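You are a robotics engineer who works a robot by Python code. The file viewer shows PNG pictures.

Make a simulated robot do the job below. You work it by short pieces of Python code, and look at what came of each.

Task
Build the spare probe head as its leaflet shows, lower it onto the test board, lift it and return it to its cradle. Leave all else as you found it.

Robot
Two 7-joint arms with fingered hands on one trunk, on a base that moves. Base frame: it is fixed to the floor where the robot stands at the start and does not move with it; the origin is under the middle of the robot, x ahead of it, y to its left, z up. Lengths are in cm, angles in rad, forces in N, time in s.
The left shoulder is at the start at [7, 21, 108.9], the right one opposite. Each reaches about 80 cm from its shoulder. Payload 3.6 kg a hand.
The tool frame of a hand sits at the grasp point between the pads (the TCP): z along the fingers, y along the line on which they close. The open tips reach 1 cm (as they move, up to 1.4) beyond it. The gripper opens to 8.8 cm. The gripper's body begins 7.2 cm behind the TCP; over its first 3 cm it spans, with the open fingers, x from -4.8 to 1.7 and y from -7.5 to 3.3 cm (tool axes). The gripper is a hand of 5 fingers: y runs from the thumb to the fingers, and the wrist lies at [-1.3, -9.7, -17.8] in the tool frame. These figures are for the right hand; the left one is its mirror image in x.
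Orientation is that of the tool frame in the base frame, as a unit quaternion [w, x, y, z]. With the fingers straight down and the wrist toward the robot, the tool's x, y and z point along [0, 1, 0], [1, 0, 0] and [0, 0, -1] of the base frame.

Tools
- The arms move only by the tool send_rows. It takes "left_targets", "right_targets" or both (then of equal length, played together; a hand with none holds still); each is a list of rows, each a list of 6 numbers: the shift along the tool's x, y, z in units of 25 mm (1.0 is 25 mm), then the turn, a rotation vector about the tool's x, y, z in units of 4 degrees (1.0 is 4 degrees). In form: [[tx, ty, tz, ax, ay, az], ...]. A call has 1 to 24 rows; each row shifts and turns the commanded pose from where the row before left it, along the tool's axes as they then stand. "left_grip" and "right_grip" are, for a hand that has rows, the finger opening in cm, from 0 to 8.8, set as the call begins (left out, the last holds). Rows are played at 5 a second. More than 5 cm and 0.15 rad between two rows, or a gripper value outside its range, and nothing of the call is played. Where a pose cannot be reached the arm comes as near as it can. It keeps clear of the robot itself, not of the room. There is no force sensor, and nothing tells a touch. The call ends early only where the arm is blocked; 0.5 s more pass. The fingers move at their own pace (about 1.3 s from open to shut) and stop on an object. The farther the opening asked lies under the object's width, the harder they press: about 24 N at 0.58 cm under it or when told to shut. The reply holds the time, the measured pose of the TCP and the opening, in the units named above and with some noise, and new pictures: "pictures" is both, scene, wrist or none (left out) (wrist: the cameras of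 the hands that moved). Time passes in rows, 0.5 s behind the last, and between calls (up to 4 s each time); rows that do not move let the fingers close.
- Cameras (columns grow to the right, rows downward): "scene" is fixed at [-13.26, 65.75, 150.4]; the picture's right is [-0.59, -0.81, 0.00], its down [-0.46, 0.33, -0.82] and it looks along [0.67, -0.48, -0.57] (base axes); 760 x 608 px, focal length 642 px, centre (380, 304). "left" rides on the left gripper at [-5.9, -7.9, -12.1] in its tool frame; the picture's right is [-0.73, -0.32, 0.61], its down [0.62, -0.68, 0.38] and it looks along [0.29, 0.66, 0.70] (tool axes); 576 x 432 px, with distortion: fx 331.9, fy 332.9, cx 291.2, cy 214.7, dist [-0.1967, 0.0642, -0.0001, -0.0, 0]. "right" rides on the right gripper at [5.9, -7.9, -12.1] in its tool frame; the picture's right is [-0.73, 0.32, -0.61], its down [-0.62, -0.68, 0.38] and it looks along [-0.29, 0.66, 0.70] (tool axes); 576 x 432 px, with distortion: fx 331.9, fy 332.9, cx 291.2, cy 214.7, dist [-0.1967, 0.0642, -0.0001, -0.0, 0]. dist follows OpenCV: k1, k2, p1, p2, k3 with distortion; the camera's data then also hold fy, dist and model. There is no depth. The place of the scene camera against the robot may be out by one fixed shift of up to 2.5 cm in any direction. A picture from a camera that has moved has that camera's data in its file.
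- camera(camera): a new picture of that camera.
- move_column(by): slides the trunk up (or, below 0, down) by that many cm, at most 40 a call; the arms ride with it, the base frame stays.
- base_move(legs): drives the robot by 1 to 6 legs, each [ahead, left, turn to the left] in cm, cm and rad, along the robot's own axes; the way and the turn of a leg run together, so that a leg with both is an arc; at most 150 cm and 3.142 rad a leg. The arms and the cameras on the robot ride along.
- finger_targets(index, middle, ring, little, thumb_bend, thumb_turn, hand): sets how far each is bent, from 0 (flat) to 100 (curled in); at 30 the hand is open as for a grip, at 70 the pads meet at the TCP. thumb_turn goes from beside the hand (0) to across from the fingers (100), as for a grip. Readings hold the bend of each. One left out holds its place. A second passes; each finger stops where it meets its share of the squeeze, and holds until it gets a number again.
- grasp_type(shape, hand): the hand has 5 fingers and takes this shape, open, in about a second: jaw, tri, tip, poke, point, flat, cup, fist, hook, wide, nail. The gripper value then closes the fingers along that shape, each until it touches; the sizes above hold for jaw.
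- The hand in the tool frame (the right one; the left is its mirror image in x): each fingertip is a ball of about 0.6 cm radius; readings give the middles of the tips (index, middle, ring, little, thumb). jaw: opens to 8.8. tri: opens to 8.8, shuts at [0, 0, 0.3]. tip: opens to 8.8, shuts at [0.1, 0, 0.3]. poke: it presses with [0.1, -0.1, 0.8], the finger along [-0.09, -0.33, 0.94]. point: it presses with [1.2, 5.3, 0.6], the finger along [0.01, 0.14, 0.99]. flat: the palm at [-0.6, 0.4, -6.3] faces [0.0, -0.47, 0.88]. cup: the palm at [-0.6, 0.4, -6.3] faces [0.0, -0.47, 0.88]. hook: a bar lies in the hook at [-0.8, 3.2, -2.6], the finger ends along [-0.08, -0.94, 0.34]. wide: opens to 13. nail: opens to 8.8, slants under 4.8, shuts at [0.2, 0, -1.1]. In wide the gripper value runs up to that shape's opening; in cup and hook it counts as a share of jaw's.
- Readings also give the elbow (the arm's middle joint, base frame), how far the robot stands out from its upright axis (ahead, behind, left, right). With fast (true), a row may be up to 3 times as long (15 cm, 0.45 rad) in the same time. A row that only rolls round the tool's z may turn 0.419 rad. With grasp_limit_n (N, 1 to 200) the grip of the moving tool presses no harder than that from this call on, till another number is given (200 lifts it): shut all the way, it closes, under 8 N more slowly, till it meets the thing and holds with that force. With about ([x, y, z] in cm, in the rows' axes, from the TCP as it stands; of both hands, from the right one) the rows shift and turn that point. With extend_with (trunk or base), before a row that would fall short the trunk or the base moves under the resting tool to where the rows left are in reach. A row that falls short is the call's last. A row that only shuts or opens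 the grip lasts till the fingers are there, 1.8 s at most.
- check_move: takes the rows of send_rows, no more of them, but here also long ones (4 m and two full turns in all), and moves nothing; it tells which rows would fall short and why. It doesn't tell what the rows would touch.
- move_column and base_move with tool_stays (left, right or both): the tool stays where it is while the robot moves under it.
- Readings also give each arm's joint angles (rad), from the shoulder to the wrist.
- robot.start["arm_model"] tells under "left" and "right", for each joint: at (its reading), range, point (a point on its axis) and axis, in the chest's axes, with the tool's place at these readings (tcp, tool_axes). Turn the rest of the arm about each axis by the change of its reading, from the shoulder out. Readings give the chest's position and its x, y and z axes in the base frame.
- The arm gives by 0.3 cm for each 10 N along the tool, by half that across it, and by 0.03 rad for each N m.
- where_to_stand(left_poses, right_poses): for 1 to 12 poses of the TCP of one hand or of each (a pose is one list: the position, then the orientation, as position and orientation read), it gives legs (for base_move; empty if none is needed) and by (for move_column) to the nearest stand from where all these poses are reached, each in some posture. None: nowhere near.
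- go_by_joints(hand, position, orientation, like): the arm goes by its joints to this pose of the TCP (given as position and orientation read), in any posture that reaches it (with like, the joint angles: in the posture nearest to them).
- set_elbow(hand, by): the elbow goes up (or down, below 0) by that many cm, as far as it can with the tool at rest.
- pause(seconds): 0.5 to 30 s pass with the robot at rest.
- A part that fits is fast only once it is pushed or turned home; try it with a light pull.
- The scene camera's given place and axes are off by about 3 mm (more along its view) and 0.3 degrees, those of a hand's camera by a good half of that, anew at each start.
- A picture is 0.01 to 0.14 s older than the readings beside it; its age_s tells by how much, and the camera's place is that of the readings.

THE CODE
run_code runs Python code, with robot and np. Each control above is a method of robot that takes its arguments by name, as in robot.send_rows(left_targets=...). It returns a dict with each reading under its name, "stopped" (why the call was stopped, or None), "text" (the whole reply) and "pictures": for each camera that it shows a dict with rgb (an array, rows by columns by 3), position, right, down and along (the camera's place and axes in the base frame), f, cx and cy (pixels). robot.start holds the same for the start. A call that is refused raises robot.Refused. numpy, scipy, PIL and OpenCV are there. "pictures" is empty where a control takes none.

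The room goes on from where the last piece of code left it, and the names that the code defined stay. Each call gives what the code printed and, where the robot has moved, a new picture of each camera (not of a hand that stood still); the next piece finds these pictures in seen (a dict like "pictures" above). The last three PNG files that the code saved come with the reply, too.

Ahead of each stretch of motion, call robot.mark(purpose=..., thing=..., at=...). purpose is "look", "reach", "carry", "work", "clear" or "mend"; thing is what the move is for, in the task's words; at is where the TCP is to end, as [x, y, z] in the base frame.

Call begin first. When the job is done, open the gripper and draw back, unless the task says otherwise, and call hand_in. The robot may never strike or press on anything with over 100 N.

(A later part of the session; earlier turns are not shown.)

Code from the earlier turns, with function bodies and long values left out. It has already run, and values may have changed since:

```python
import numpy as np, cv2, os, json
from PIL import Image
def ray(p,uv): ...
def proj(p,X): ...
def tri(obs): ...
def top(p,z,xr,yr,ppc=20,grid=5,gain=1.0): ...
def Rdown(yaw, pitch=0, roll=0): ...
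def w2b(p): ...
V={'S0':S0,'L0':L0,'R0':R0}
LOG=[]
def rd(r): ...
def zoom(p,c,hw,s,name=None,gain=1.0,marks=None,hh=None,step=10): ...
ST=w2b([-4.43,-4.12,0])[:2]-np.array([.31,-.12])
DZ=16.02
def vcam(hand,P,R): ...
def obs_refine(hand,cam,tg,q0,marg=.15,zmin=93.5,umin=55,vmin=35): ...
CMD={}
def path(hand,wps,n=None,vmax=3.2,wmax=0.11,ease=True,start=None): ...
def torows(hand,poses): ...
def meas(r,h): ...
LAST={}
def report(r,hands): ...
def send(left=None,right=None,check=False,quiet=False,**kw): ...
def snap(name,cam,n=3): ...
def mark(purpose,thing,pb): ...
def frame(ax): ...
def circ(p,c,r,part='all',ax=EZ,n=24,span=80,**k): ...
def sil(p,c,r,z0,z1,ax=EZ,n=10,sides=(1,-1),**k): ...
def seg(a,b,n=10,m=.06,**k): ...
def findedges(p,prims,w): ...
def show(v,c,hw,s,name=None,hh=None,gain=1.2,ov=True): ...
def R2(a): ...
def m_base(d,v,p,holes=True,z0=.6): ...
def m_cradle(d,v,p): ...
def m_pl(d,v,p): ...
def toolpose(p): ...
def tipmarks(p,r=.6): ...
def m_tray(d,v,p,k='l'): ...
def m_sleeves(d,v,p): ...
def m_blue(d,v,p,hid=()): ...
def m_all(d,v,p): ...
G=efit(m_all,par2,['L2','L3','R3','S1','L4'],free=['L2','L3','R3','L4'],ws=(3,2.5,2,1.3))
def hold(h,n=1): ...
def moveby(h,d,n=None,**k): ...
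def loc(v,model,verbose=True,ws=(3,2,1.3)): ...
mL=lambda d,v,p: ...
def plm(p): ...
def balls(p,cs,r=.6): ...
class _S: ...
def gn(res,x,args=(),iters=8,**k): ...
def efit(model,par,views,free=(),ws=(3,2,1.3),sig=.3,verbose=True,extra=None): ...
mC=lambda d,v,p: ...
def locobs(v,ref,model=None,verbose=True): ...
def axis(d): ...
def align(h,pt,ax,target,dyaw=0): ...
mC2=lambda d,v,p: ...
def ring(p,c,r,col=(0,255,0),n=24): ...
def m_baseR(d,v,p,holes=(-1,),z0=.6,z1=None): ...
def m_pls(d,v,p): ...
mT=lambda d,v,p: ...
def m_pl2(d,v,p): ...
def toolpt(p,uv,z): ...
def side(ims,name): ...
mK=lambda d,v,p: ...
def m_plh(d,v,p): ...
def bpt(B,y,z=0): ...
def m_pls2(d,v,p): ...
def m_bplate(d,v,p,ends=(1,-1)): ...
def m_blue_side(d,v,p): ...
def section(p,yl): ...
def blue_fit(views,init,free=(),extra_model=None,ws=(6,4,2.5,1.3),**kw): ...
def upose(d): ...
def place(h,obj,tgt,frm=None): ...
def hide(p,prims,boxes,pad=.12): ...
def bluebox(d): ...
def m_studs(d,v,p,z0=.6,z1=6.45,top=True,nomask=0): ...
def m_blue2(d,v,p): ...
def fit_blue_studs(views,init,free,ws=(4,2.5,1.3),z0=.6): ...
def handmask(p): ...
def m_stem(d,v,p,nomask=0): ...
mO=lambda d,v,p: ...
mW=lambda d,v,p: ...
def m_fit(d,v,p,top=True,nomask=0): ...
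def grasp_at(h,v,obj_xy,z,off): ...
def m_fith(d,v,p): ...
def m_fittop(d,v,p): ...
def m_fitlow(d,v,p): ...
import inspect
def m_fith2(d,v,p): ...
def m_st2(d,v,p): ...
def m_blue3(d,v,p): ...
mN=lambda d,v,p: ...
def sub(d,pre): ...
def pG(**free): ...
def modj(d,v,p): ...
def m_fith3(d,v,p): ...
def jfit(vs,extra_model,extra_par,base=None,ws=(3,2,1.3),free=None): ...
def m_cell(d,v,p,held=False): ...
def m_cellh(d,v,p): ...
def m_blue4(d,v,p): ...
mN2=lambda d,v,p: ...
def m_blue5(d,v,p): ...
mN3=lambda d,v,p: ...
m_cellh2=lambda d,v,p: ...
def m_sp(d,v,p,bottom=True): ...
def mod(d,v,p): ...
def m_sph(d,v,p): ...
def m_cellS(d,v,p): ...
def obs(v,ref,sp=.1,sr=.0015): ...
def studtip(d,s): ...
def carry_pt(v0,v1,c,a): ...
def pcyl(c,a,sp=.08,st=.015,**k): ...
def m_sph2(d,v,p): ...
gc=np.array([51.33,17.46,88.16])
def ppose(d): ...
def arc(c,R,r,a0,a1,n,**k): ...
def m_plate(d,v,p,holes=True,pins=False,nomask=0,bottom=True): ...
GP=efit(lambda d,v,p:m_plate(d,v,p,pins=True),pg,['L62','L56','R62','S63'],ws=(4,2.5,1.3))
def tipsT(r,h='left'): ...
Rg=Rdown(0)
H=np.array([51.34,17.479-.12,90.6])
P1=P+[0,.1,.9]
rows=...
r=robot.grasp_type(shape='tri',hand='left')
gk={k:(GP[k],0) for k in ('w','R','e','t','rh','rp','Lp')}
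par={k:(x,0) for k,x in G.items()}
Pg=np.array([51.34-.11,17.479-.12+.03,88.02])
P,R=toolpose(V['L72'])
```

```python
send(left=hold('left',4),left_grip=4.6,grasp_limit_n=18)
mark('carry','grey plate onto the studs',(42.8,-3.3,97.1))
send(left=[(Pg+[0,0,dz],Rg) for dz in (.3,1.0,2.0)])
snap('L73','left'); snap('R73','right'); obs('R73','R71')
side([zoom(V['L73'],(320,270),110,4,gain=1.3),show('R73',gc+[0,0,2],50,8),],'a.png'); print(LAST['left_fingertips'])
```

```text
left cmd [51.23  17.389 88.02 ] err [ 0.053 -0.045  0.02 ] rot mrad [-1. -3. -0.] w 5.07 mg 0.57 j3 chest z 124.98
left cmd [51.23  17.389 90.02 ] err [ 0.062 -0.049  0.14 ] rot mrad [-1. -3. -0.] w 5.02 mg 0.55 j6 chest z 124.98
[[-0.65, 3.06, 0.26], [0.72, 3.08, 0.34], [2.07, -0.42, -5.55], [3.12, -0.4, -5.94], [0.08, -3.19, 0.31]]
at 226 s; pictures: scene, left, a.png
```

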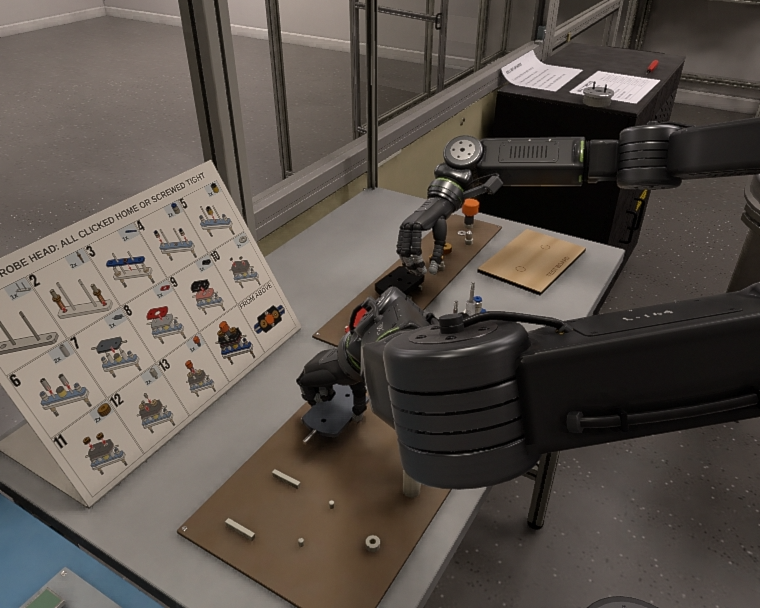

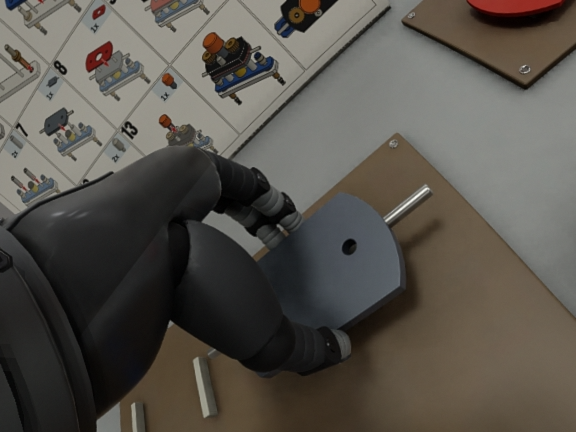

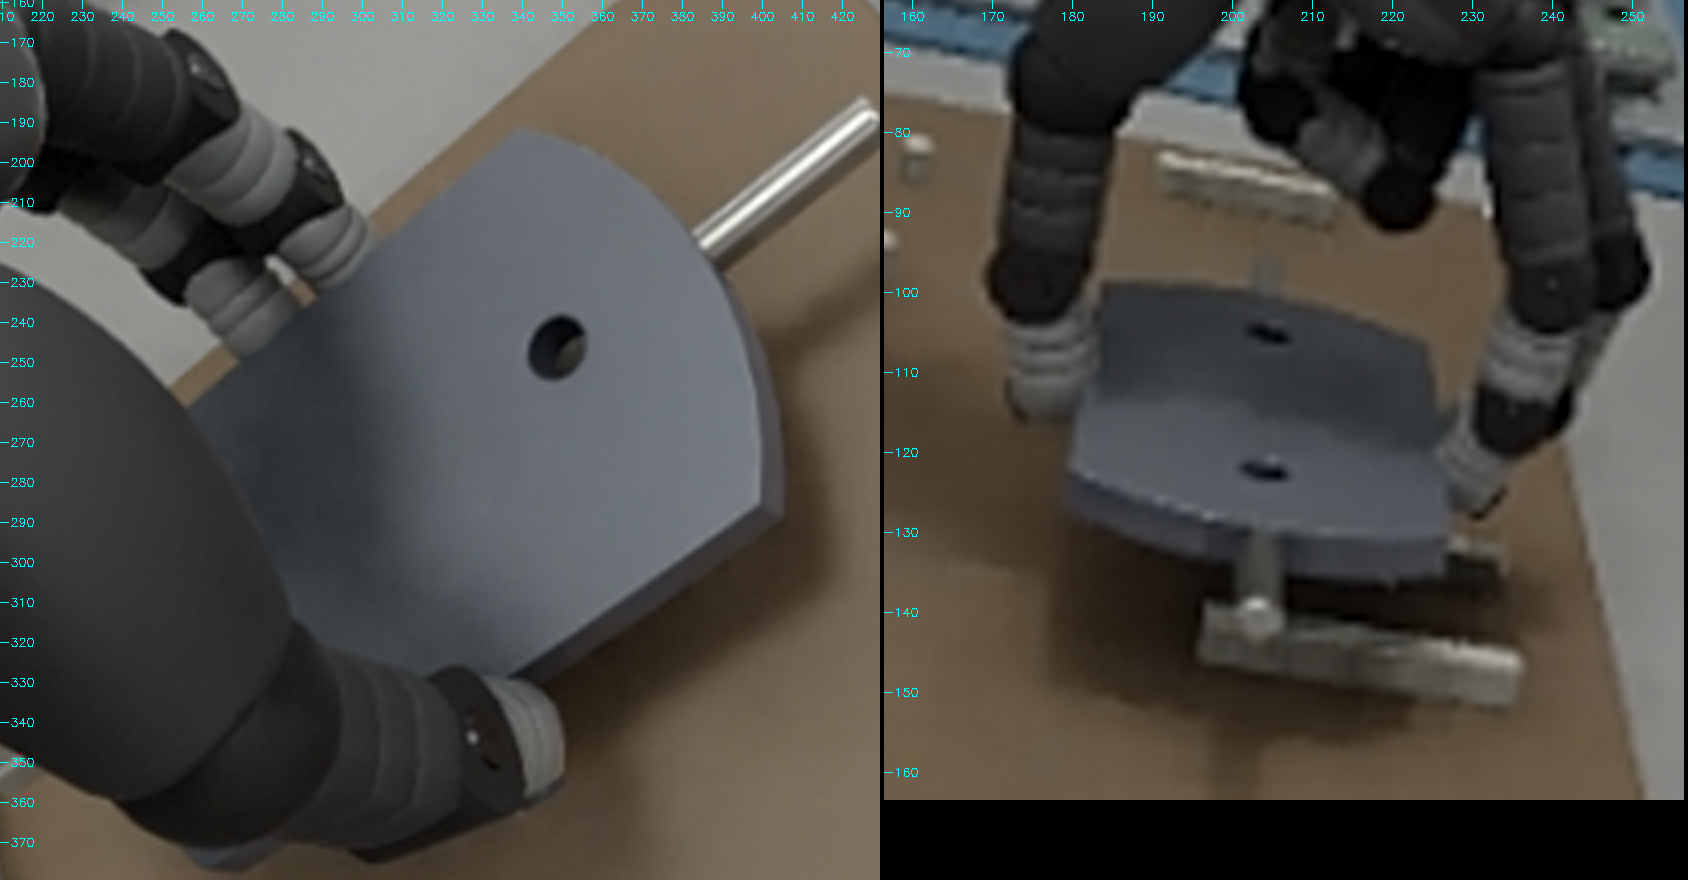

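```python
G.update(bx=42.82,by=-3.22,ba=.008,ux=42.744,uy=-3.18,ua=.002)
H=np.array([42.82+.06,-3.22-.15,99.8+.64+.55]); RH=Rdown(.5)
rows=path('left',[np.array([50.6,16.2,94.5]),np.array([46.5,8.5,100.9]),(H+[.6,1.6,.6],RH),(H,RH)],n=17)
print(np.array([r[0] for r in rows]))
send(left=rows)
snap('L74','left'); snap('R74','right'); obs('R74','R71')
side([zoom(V['L74'],(370,280),140,3.3,gain=1.3),show('R74',(42.8,-3.2,99),85,5),],'a.png')
```

```text
[[ 51.16   17.256  90.971]
 [ 51.025  17.001  92.181]
 [ 50.81   16.596  93.528]
 [ 50.508  16.03   94.842]
 [ 49.998  15.145  96.238]
 [ 49.262  13.894  97.702]
 [ 48.379  12.347  99.078]
 [ 47.463  10.619 100.184]
 [ 46.644   8.853 100.837]
 [ 45.992   7.074 101.081]
 [ 45.422   5.162 101.272]
 [ 44.908   3.242 101.417]
 [ 44.43    1.43  101.515]
 [ 43.98   -0.181 101.57 ]
 [ 43.561  -1.529 101.59 ]
 [ 43.183  -2.587 101.374]
 [ 42.88   -3.37  100.99 ]]
left cmd [ 42.88  -3.37 100.99] err [ 0.148  0.05  -0.01 ] rot mrad [ 3. -1. -0.] w 4.82 mg 0.20 j6 chest z 124.73
at 231 s; pictures: scene, left, a.png
```

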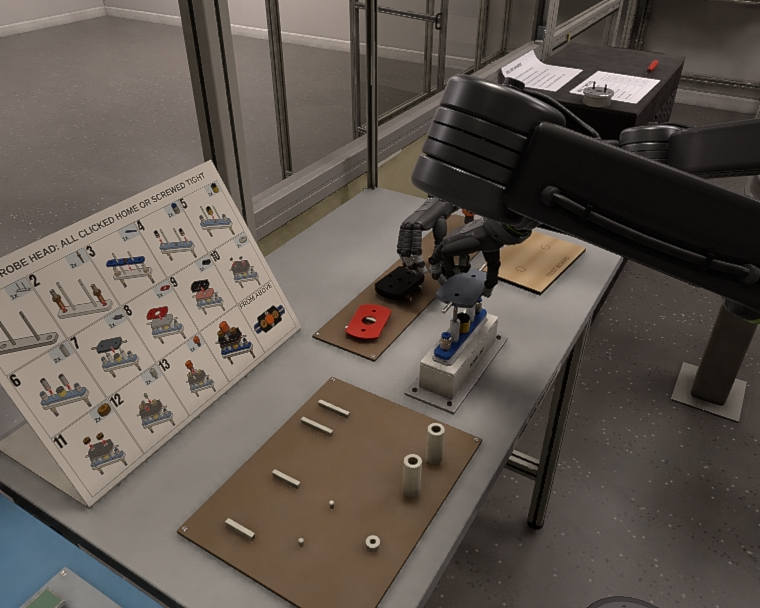

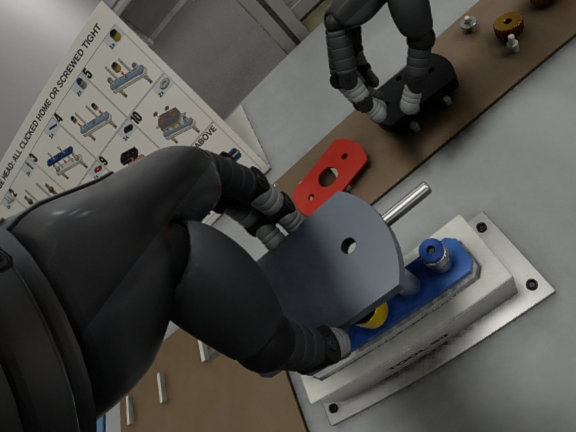

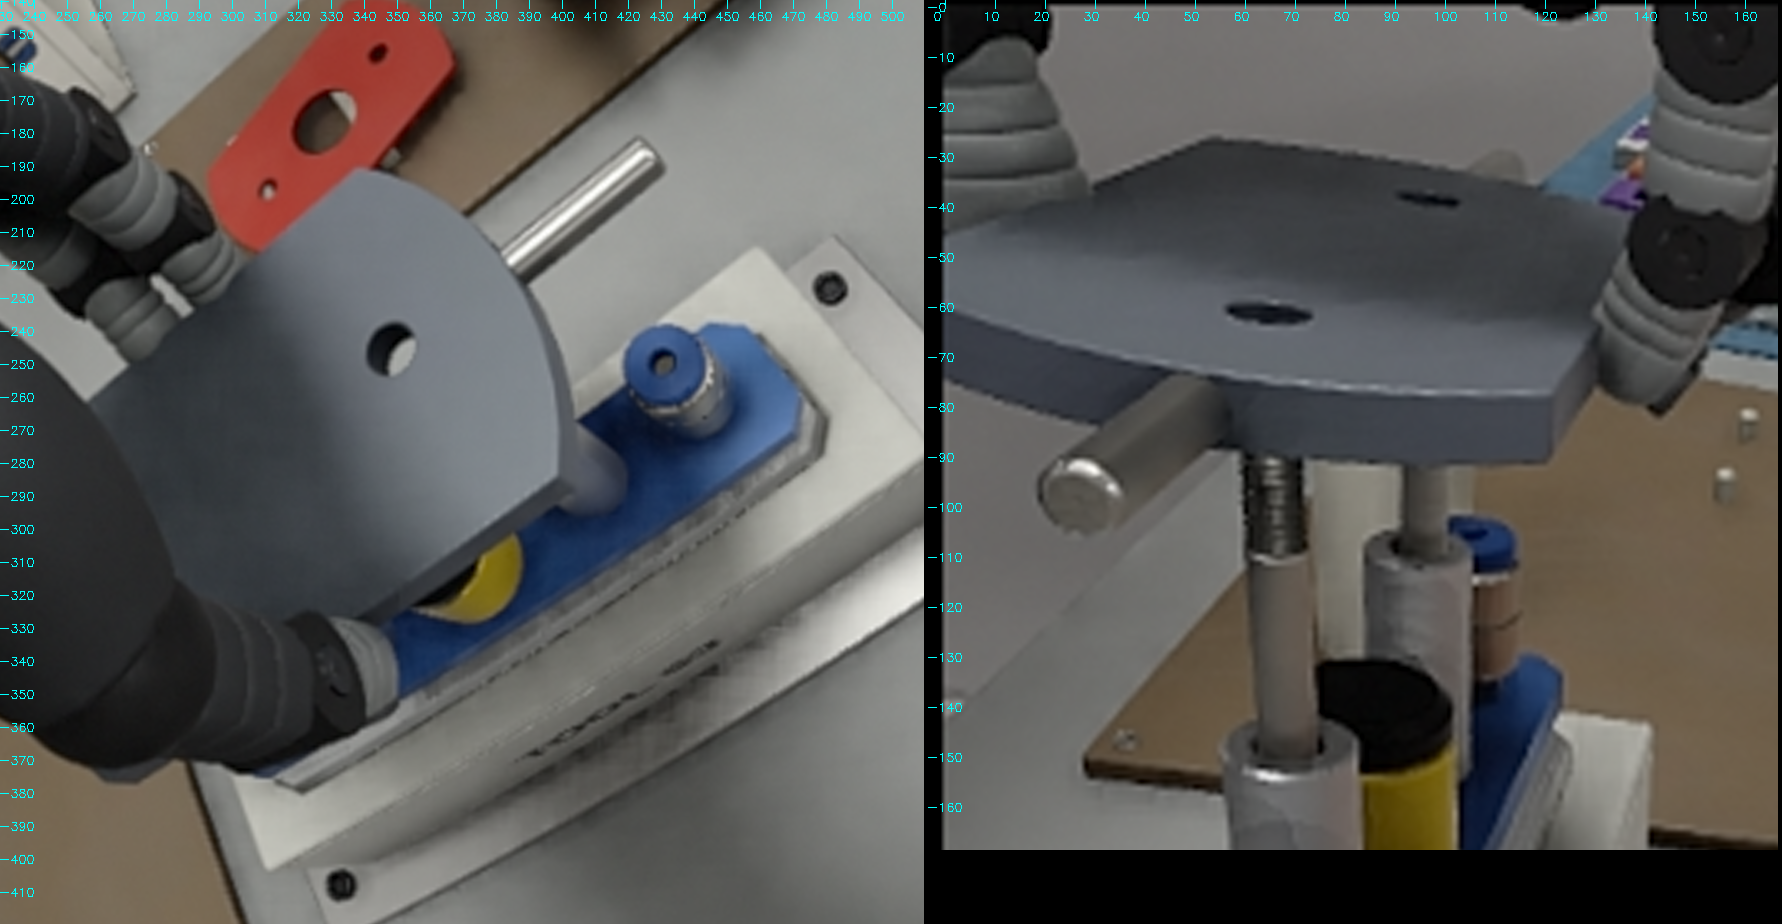

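```python
def pbox(f): c,R=ppose(f); return (c-R[:,2]*f['t']/2,R,(f['w'],f['R']+f.get('e',0),f['t']/2))
def m_asm(d,v,p,z0=4.8,z1=6.45):
    o=m_cradle(d,v,p)+m_tray(d,v,p)+m_studs(d,v,p,z0=z0,z1=z1)+m_blue5(d,v,p)
    return o
def plfit(vs,pp,ws=(4,2.5,1.3),z0=4.8,z1=6.45,extra=None,fixed=(),**k):
    for v in vs:
        if V[v]['cam']!='scene': V[v]['mask']=handmask(V[v])
    def mod(d,v,p):
        f=sub(d,'f_'); return m_plate(f,v,p,**k)+hide(p,m_asm(d,v,p,z0,z1)+(extra(d,v,p) if extra else []),[pbox(f)]+list(fixed))
    d=efit(mod,pG(**{'f_'+k_:v for k_,v in pp.items()}),vs,free=vs,ws=ws); f=sub(d,'f_'); c,R=ppose(f)
    for s,nm in ((1,'L'),(-1,'R')): print(nm,'hole bottom - stud tip',c+R@[0,s*2.8,-f['t']]-studtip(d,s))
    return d
def ppar(c,a=0,p=0,r=0,sp=.2,sa=.03,**k): return dict(x=(c[0],sp),y=(c[1],sp),z=(c[2],sp),a=(a,sa),p=(p,sa),r=(r,sa),**k)
loc('R74',lambda d,v,p:hide(p,m_asm(d,v,p),[(np.array([42.8,-3.2,100.7]),np.eye(3),(2.9,4.7,.4))]))
loc('L74',lambda d,v,p:hide(p,m_asm(d,v,p),[(np.array([42.8,-3.2,100.7]),np.eye(3),(2.9,4.7,.4))]))
X,e=tri([(V['L74'],(348.5,245.3)),(V['R74'],(64.7,61))]); print(X,e)
d=plfit(['L74','R74'],ppar(X+[0,2.8,0],.008,**gk))
side([show('L74',(370,280),140,3.3,gain=1.3),show('R74',(42.8,-3.2,99),85,5),],'a.png')
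```

```text
R74 n140 med0.18
   R74 dpose [-0.003 -0.079  0.001] [ 0.4  0.  -0.4]
   tool [ 53.82  -12.699  95.166] -cmd [-0.269  0.006  0.152] [-3.7  1.7  0.3]
L74 n74 med0.13
   L74 dpose [-0.001  0.044  0.003] [-1.5 -0.6 -0.2]
   tool [ 42.955  -3.284 100.851] -cmd [ 0.075  0.086 -0.139] [ 2.  -0.8  0.1]
[ 42.832  -6.014 100.975] [array([-1. , -0.5]), array([-0.9,  0.6])]
L74 n115 med0.17 | R74 n226 med0.17
  bx=42.826(21) by=-3.255(46) ba=0.009(2) ux=42.754(9) uy=-3.178(9) ua=0.002(1) bp=-0.000(3) br=0.001(3) f_x=42.808(13) f_y=-3.198(13) f_z=100.941(10) f_a=0.012(2) f_p=0.003(2) f_r=-0.006(1)
   L74 dpose [0.033 0.061 0.024] [-2.   0.8 -0.6]
   R74 dpose [-0.022 -0.076 -0.027] [ 0.8 -0.5 -0.7]
L hole bottom - stud tip [-0.023  0.06   0.483]
R hole bottom - stud tip [-0.009  0.06   0.522]
at 231 s; pictures: a.png
```

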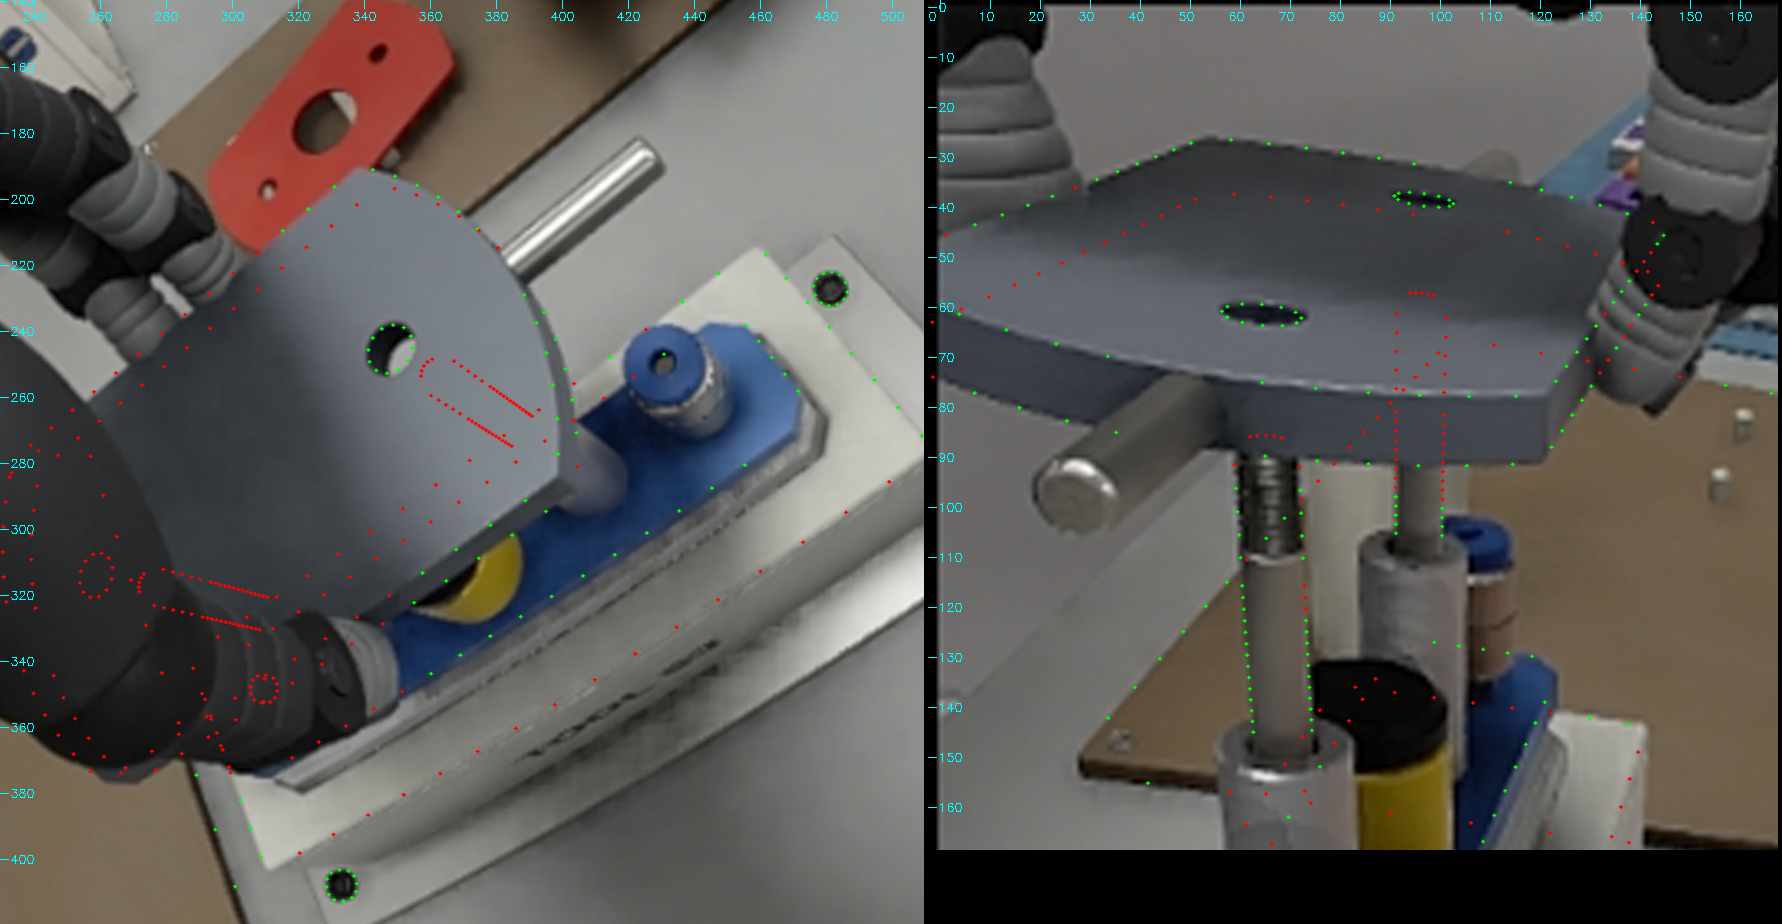

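```python
f0=sub(d,'f_')
P=CMD['left'][0]+[.01,-.035,0]; R=CMD['left'][1]
send(left=[(P+[0,0,dz],R) for dz in (-.25,-.5,-.8,-1.15,-1.5)])
snap('L75','left'); snap('R75','right'); obs('R75','R74')
side([zoom(V['L75'],(370,280),140,3.3,gain=1.3),show('R75',(42.8,-3.2,99),85,5),],'a.png')
```

```text
left cmd [42.89  -3.405 99.49 ] err [-0.038  0.104 -0.02 ] rot mrad [ 3. -1. -0.] w 4.95 mg 0.21 j6 chest z 124.73
at 233 s; pictures: scene, left, a.png
```

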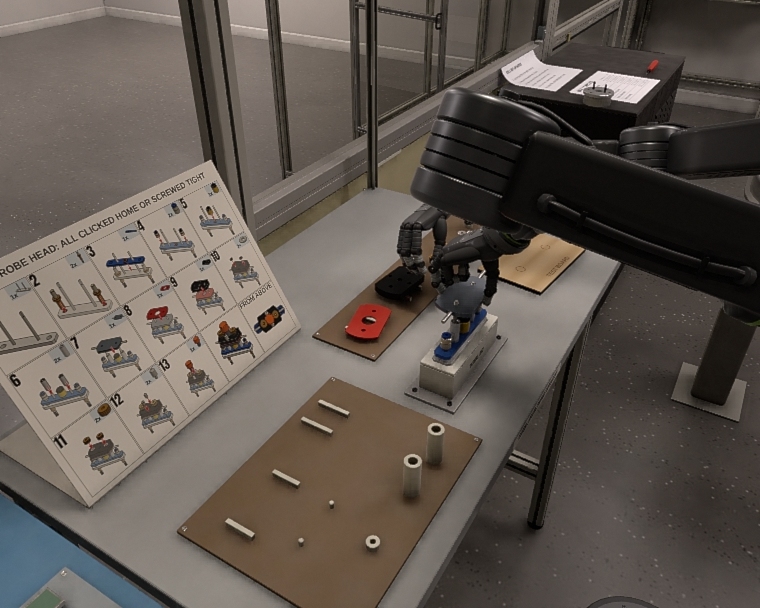

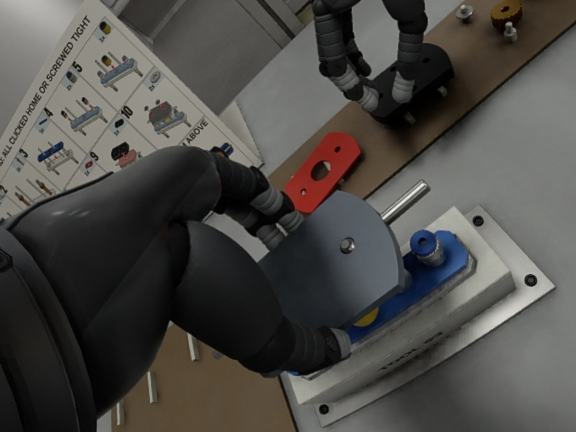

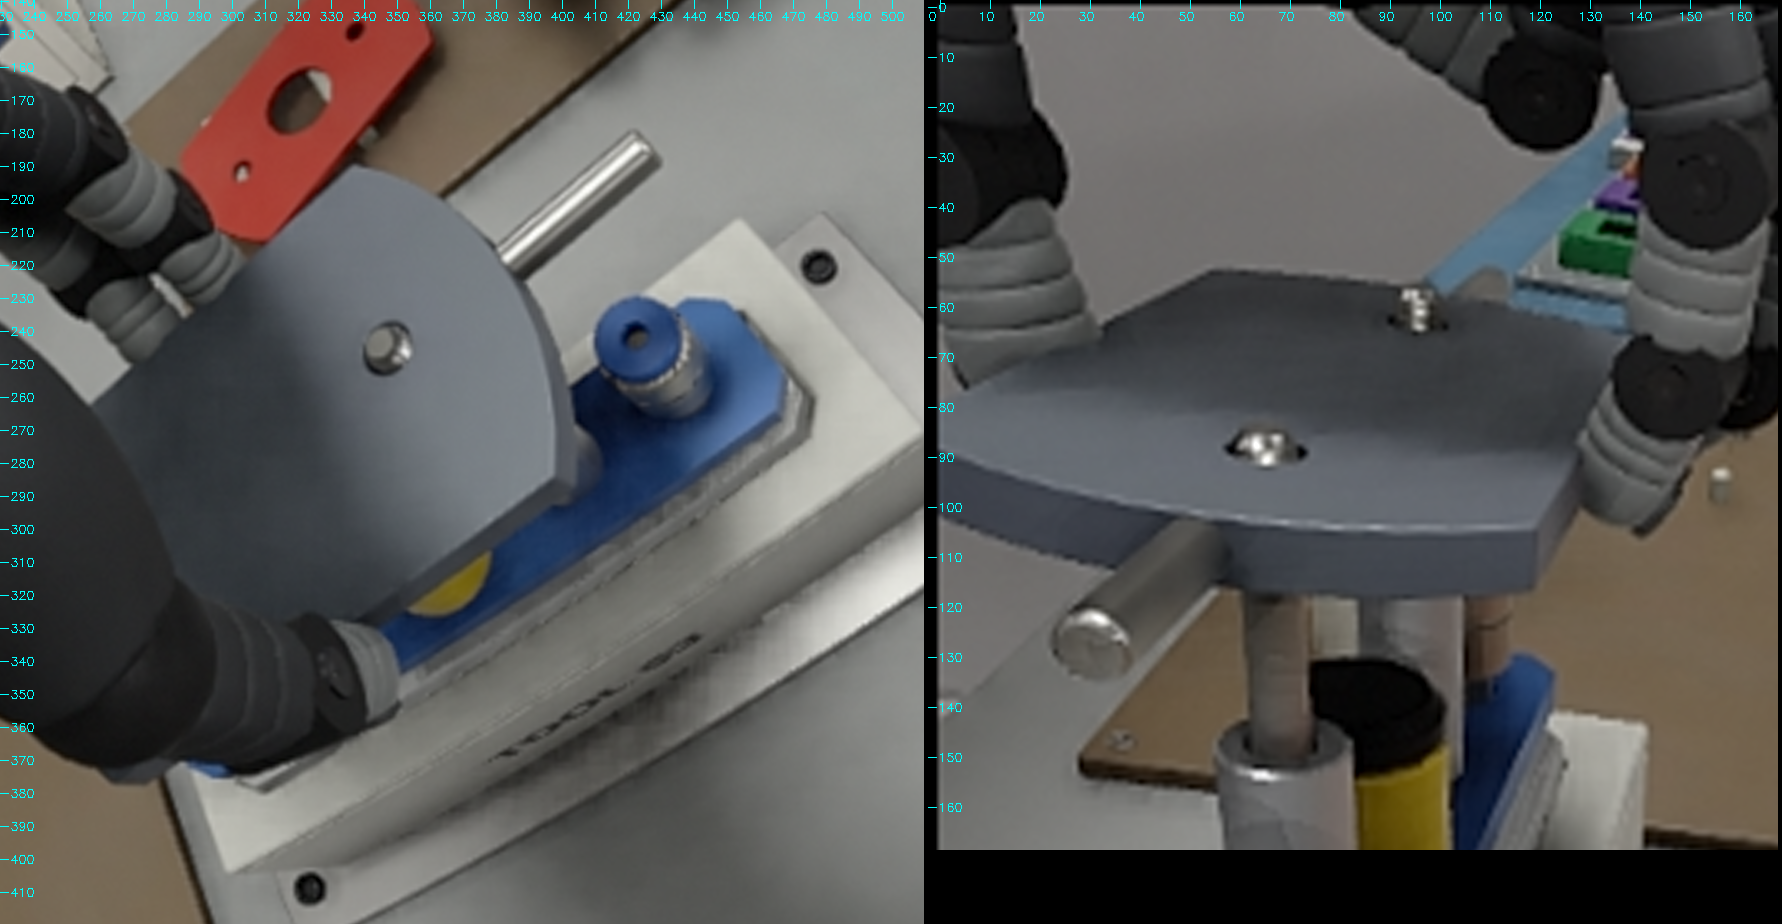

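```python
P,R=CMD['left']
send(left=[(np.r_[P[:2],z],R) for z in (99.0,98.3,97.65,97.2,96.95)])
snap('L76','left'); snap('R76','right'); obs('R76','R74')
d=plfit(['L76','R76'],ppar((42.82,-3.22,97.07),.008,sp=.1,sa=.01,**gk),z0=5.4)
side([show('L76',(370,280),140,3.3,gain=1.3),show('R76',(42.8,-3.2,97),85,5),],'a.png')
```

```text
left cmd [42.89  -3.405 96.95 ] err [0.05  0.056 0.16 ] rot mrad [ 2. -3. -0.] w 4.82 mg 0.21 j6 chest z 124.74
L76 n99 med0.16 | R76 n251 med0.18
  bx=42.756(18) by=-3.238(19) ba=0.014(1) ux=42.700(14) uy=-3.173(9) ua=0.007(3) bp=0.002(3) br=0.000(2) f_x=42.693(11) f_y=-3.269(10) f_z=97.116(8) f_a=0.007(2) f_p=0.001(2) f_r=0.004(1)
   L76 dpose [ 0.125  0.046 -0.016] [-1.2  1.9  0.3]
   R76 dpose [-0.031 -0.03  -0.01 ] [ 1.5 -0.4  0.3]
L hole bottom - stud tip [-0.061 -0.026 -3.314]
R hole bottom - stud tip [-0.101 -0.027 -3.333]
at 234 s; pictures: scene, left, a.png
```

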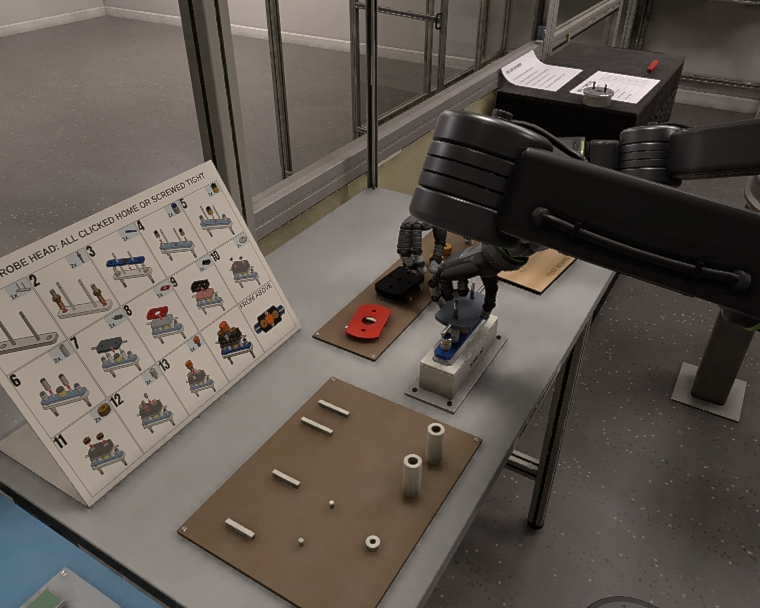

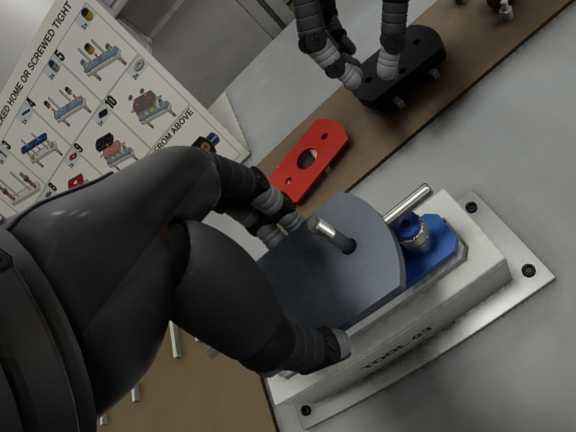

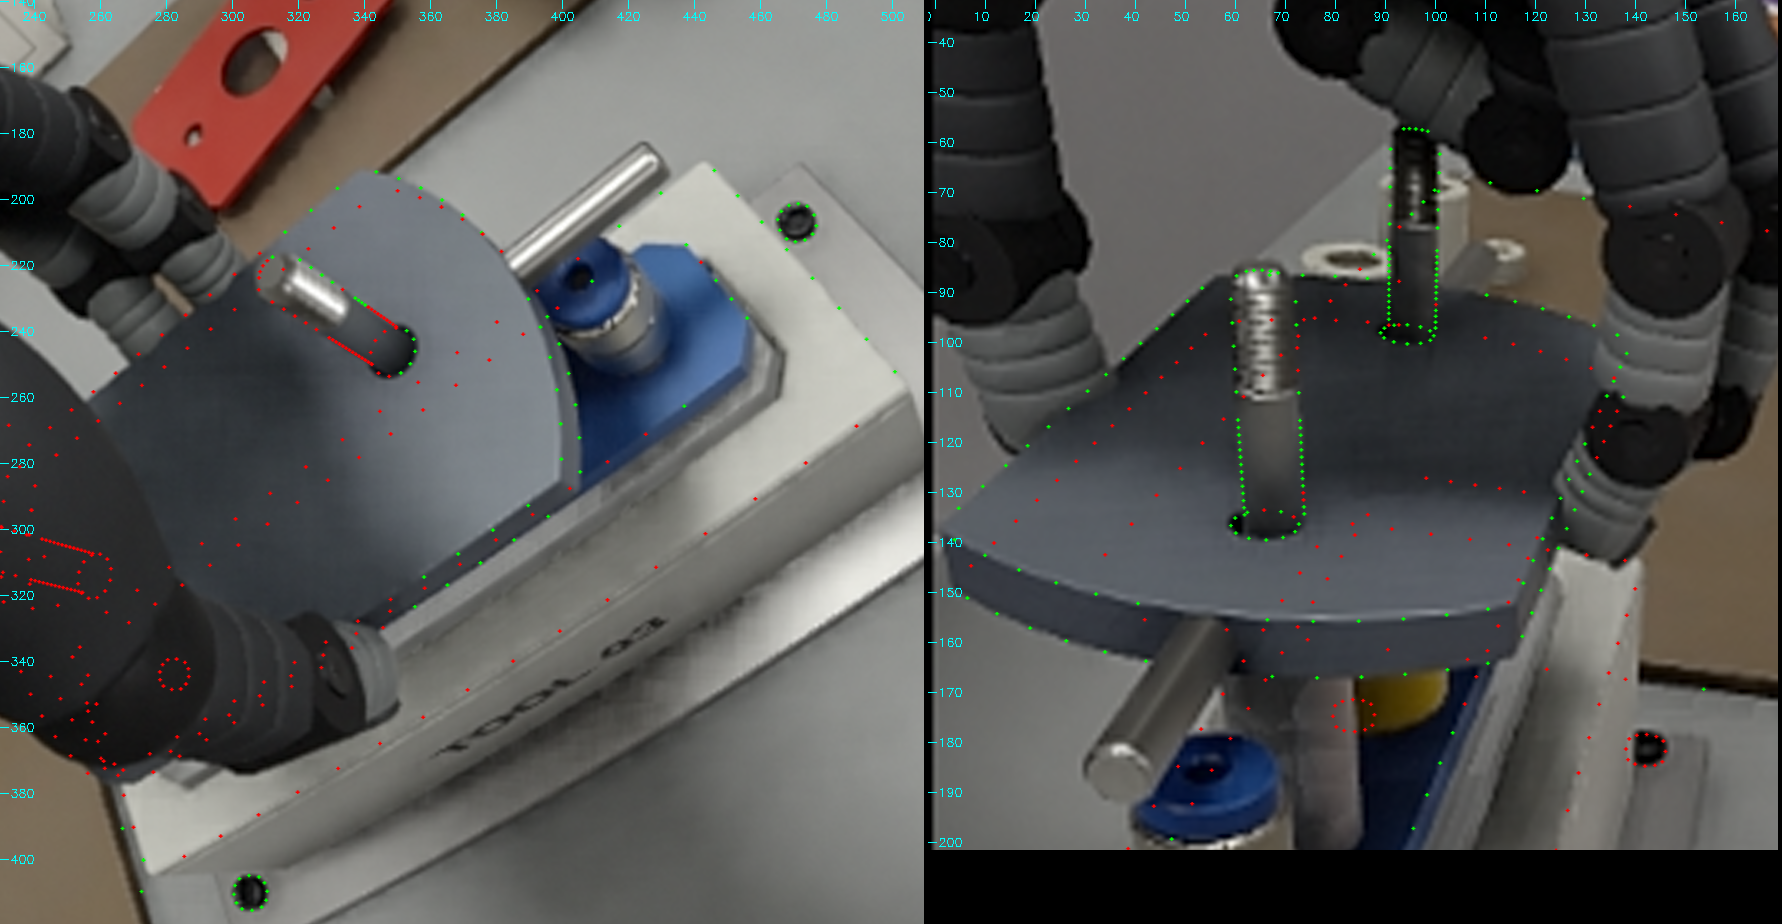

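```python
G.update(bx=42.78,by=-3.235,ba=.011,ux=42.72)
print(ST,DZ)
print(LAST['left_joint angles'],LAST['right_joint angles'],w2b(LAST['left_elbow']),w2b(LAST['right_elbow']))
```

```text
[-5.983 -1.981] 16.02
[1.768, 0.213, -2.098, 1.899, 0.904, -1.201, 1.943] [1.07, 0.466, -1.056, 0.84, 2.065, -1.223, -0.942] [ 31.217  23.108 129.35 ] [ 27.203 -34.027 112.48 ]
at 234 s; pictures: none, as the robot has not moved
```

```python
rc=np.array([59.66,-4.15,87.75])
side([show('L54',rc,60,6,ov=False,gain=1.3),show('L71',rc,60,6,ov=False,gain=1.3),show('S63',rc,35,10,ov=False,gain=1.3)],'a.png')
Image.fromarray(V['R71']['rgb']).resize((1152,864),Image.LANCZOS).save('b.png')
ok=[k for k in V if k[0]=='L' and 30<proj(V[k],rc)[0][0]<540 and 30<proj(V[k],rc)[0][1]<200]; print(ok)
```

```text
['L3', 'L7', 'L8', 'L9', 'L10', 'L11', 'L12', 'L13', 'L14', 'L35', 'L36', 'L37', 'L38', 'L39', 'L50', 'L51', 'L52', 'L53', 'L54', 'L55', 'L59', 'L60', 'L61', 'L69', 'L70', 'L74', 'L75', 'L76']
at 234 s; pictures: a.png, b.png
```

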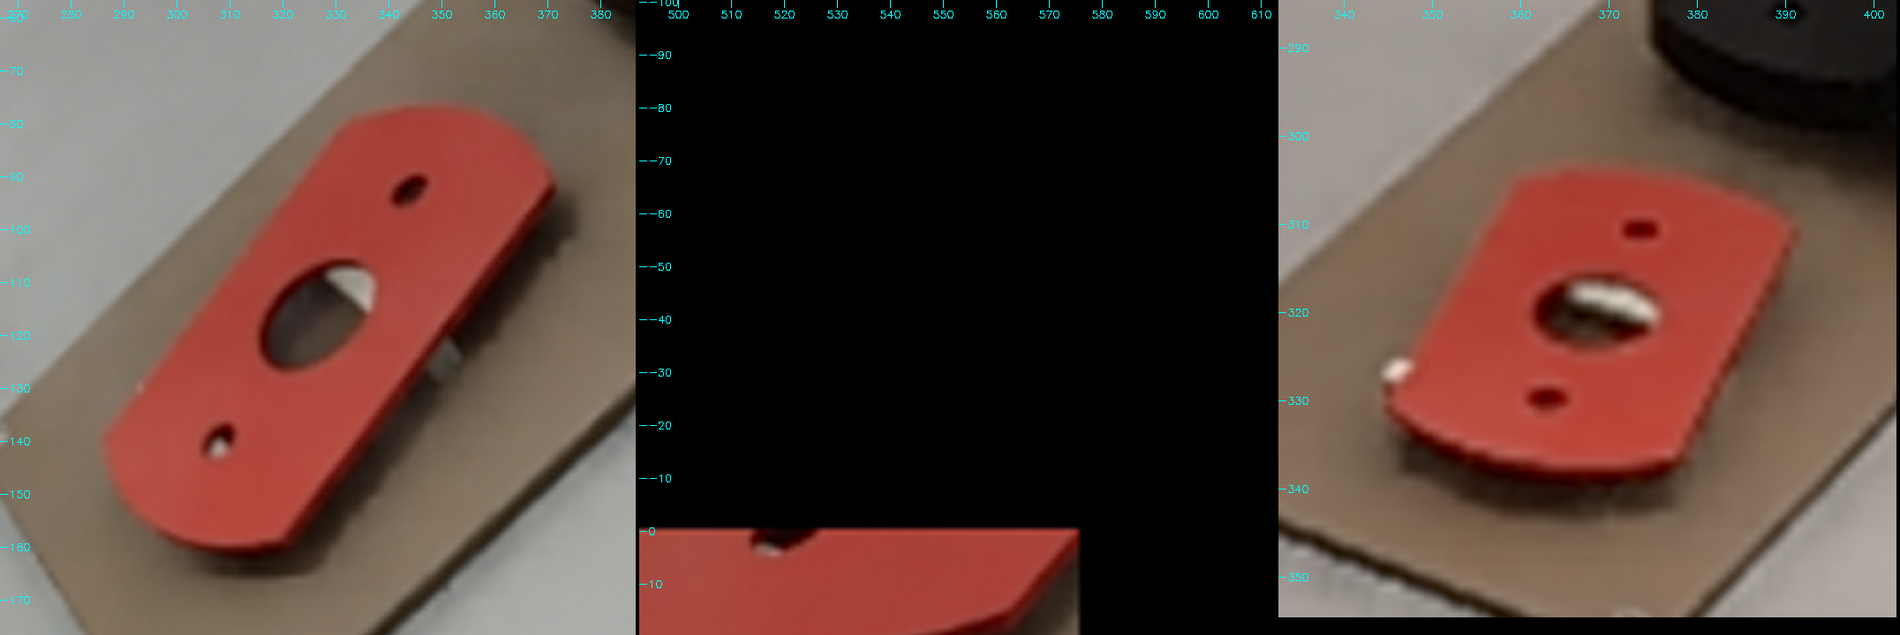

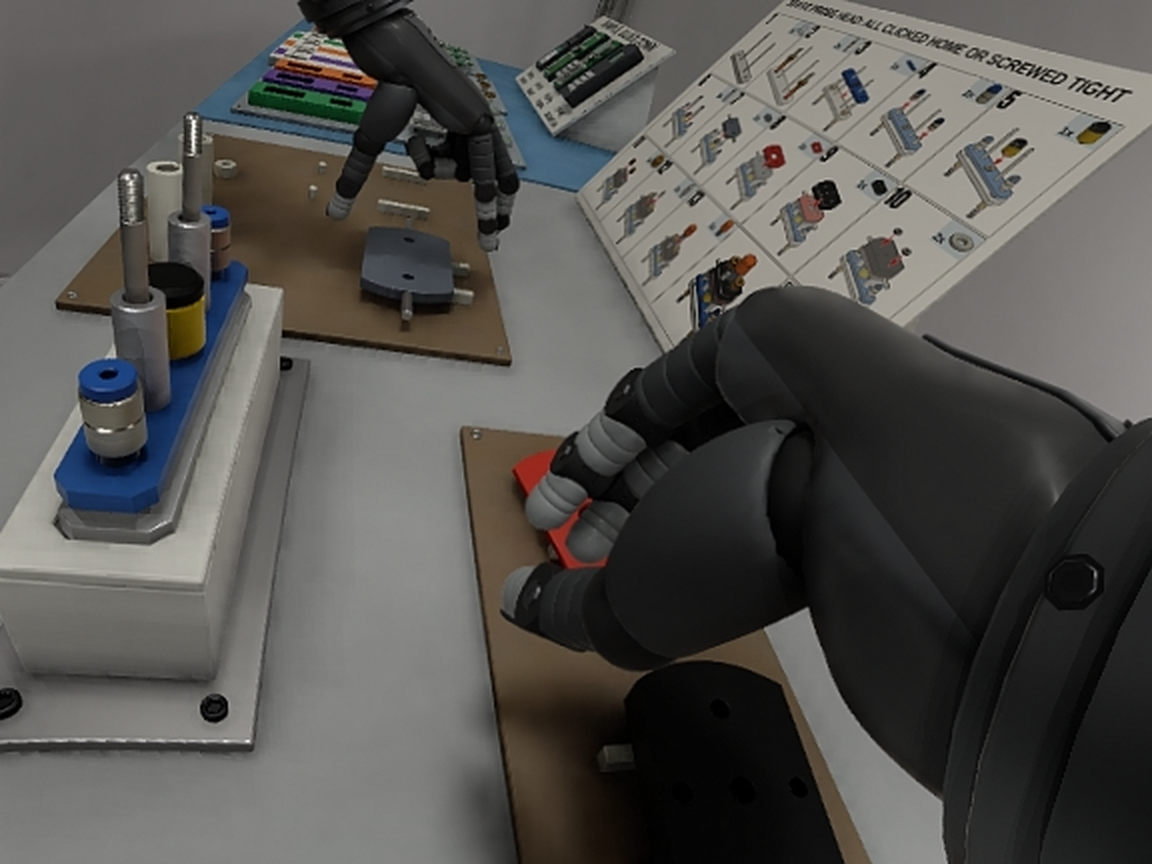

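```python
def m_red(d,v,p,**k):
    c,R=ppose(d); return m_plate(d,v,p,**k)+[circ(p,c,d['rc'],ax=R[:,2],n=20,nomask=k.get('nomask',0))]
pr=ppar(rc,.25,sp=.2,w=(2.5,.3),R=(4.6,.3),e=(0,0),t=(.3,.1),rh=(.333,.02),rc=(1.1,.2)); pr.update(p=(0,.003),r=(0,.003))
vs=['L54','L51','L74','L76','S63']
RP=efit(m_red,pr,vs,ws=(6,4,2.5,1.3))
side([show('L54',rc,60,5,gain=1.3),show('L76',rc,60,5,gain=1.3),show('S63',rc,35,9,gain=1.3)],'a.png')
def topv(v,z,xr,yr,ppc=40,gain=1.3): return top(V[v],z,xr,yr,ppc=ppc,grid=1,gain=gain)
side([topv('L54',87.45,(54,66),(-11,3)),topv('S63',87.45,(54,66),(-11,3)),topv('L74',87.45,(54,66),(-11,3))],'b.png')
```

```text
L54 n117 med0.24 | L51 n117 med0.18 | L74 n93 med0.24 | L76 n106 med0.49 | S63 n122 med0.14
  x=59.651(8) y=-4.153(3) z=87.814(7) a=0.246(2) p=-0.001(2) r=-0.001(1) w=2.788(8) R=4.669(4) t=0.011(8) rh=0.345(4) rc=1.180(5)
at 234 s; pictures: a.png, b.png
```

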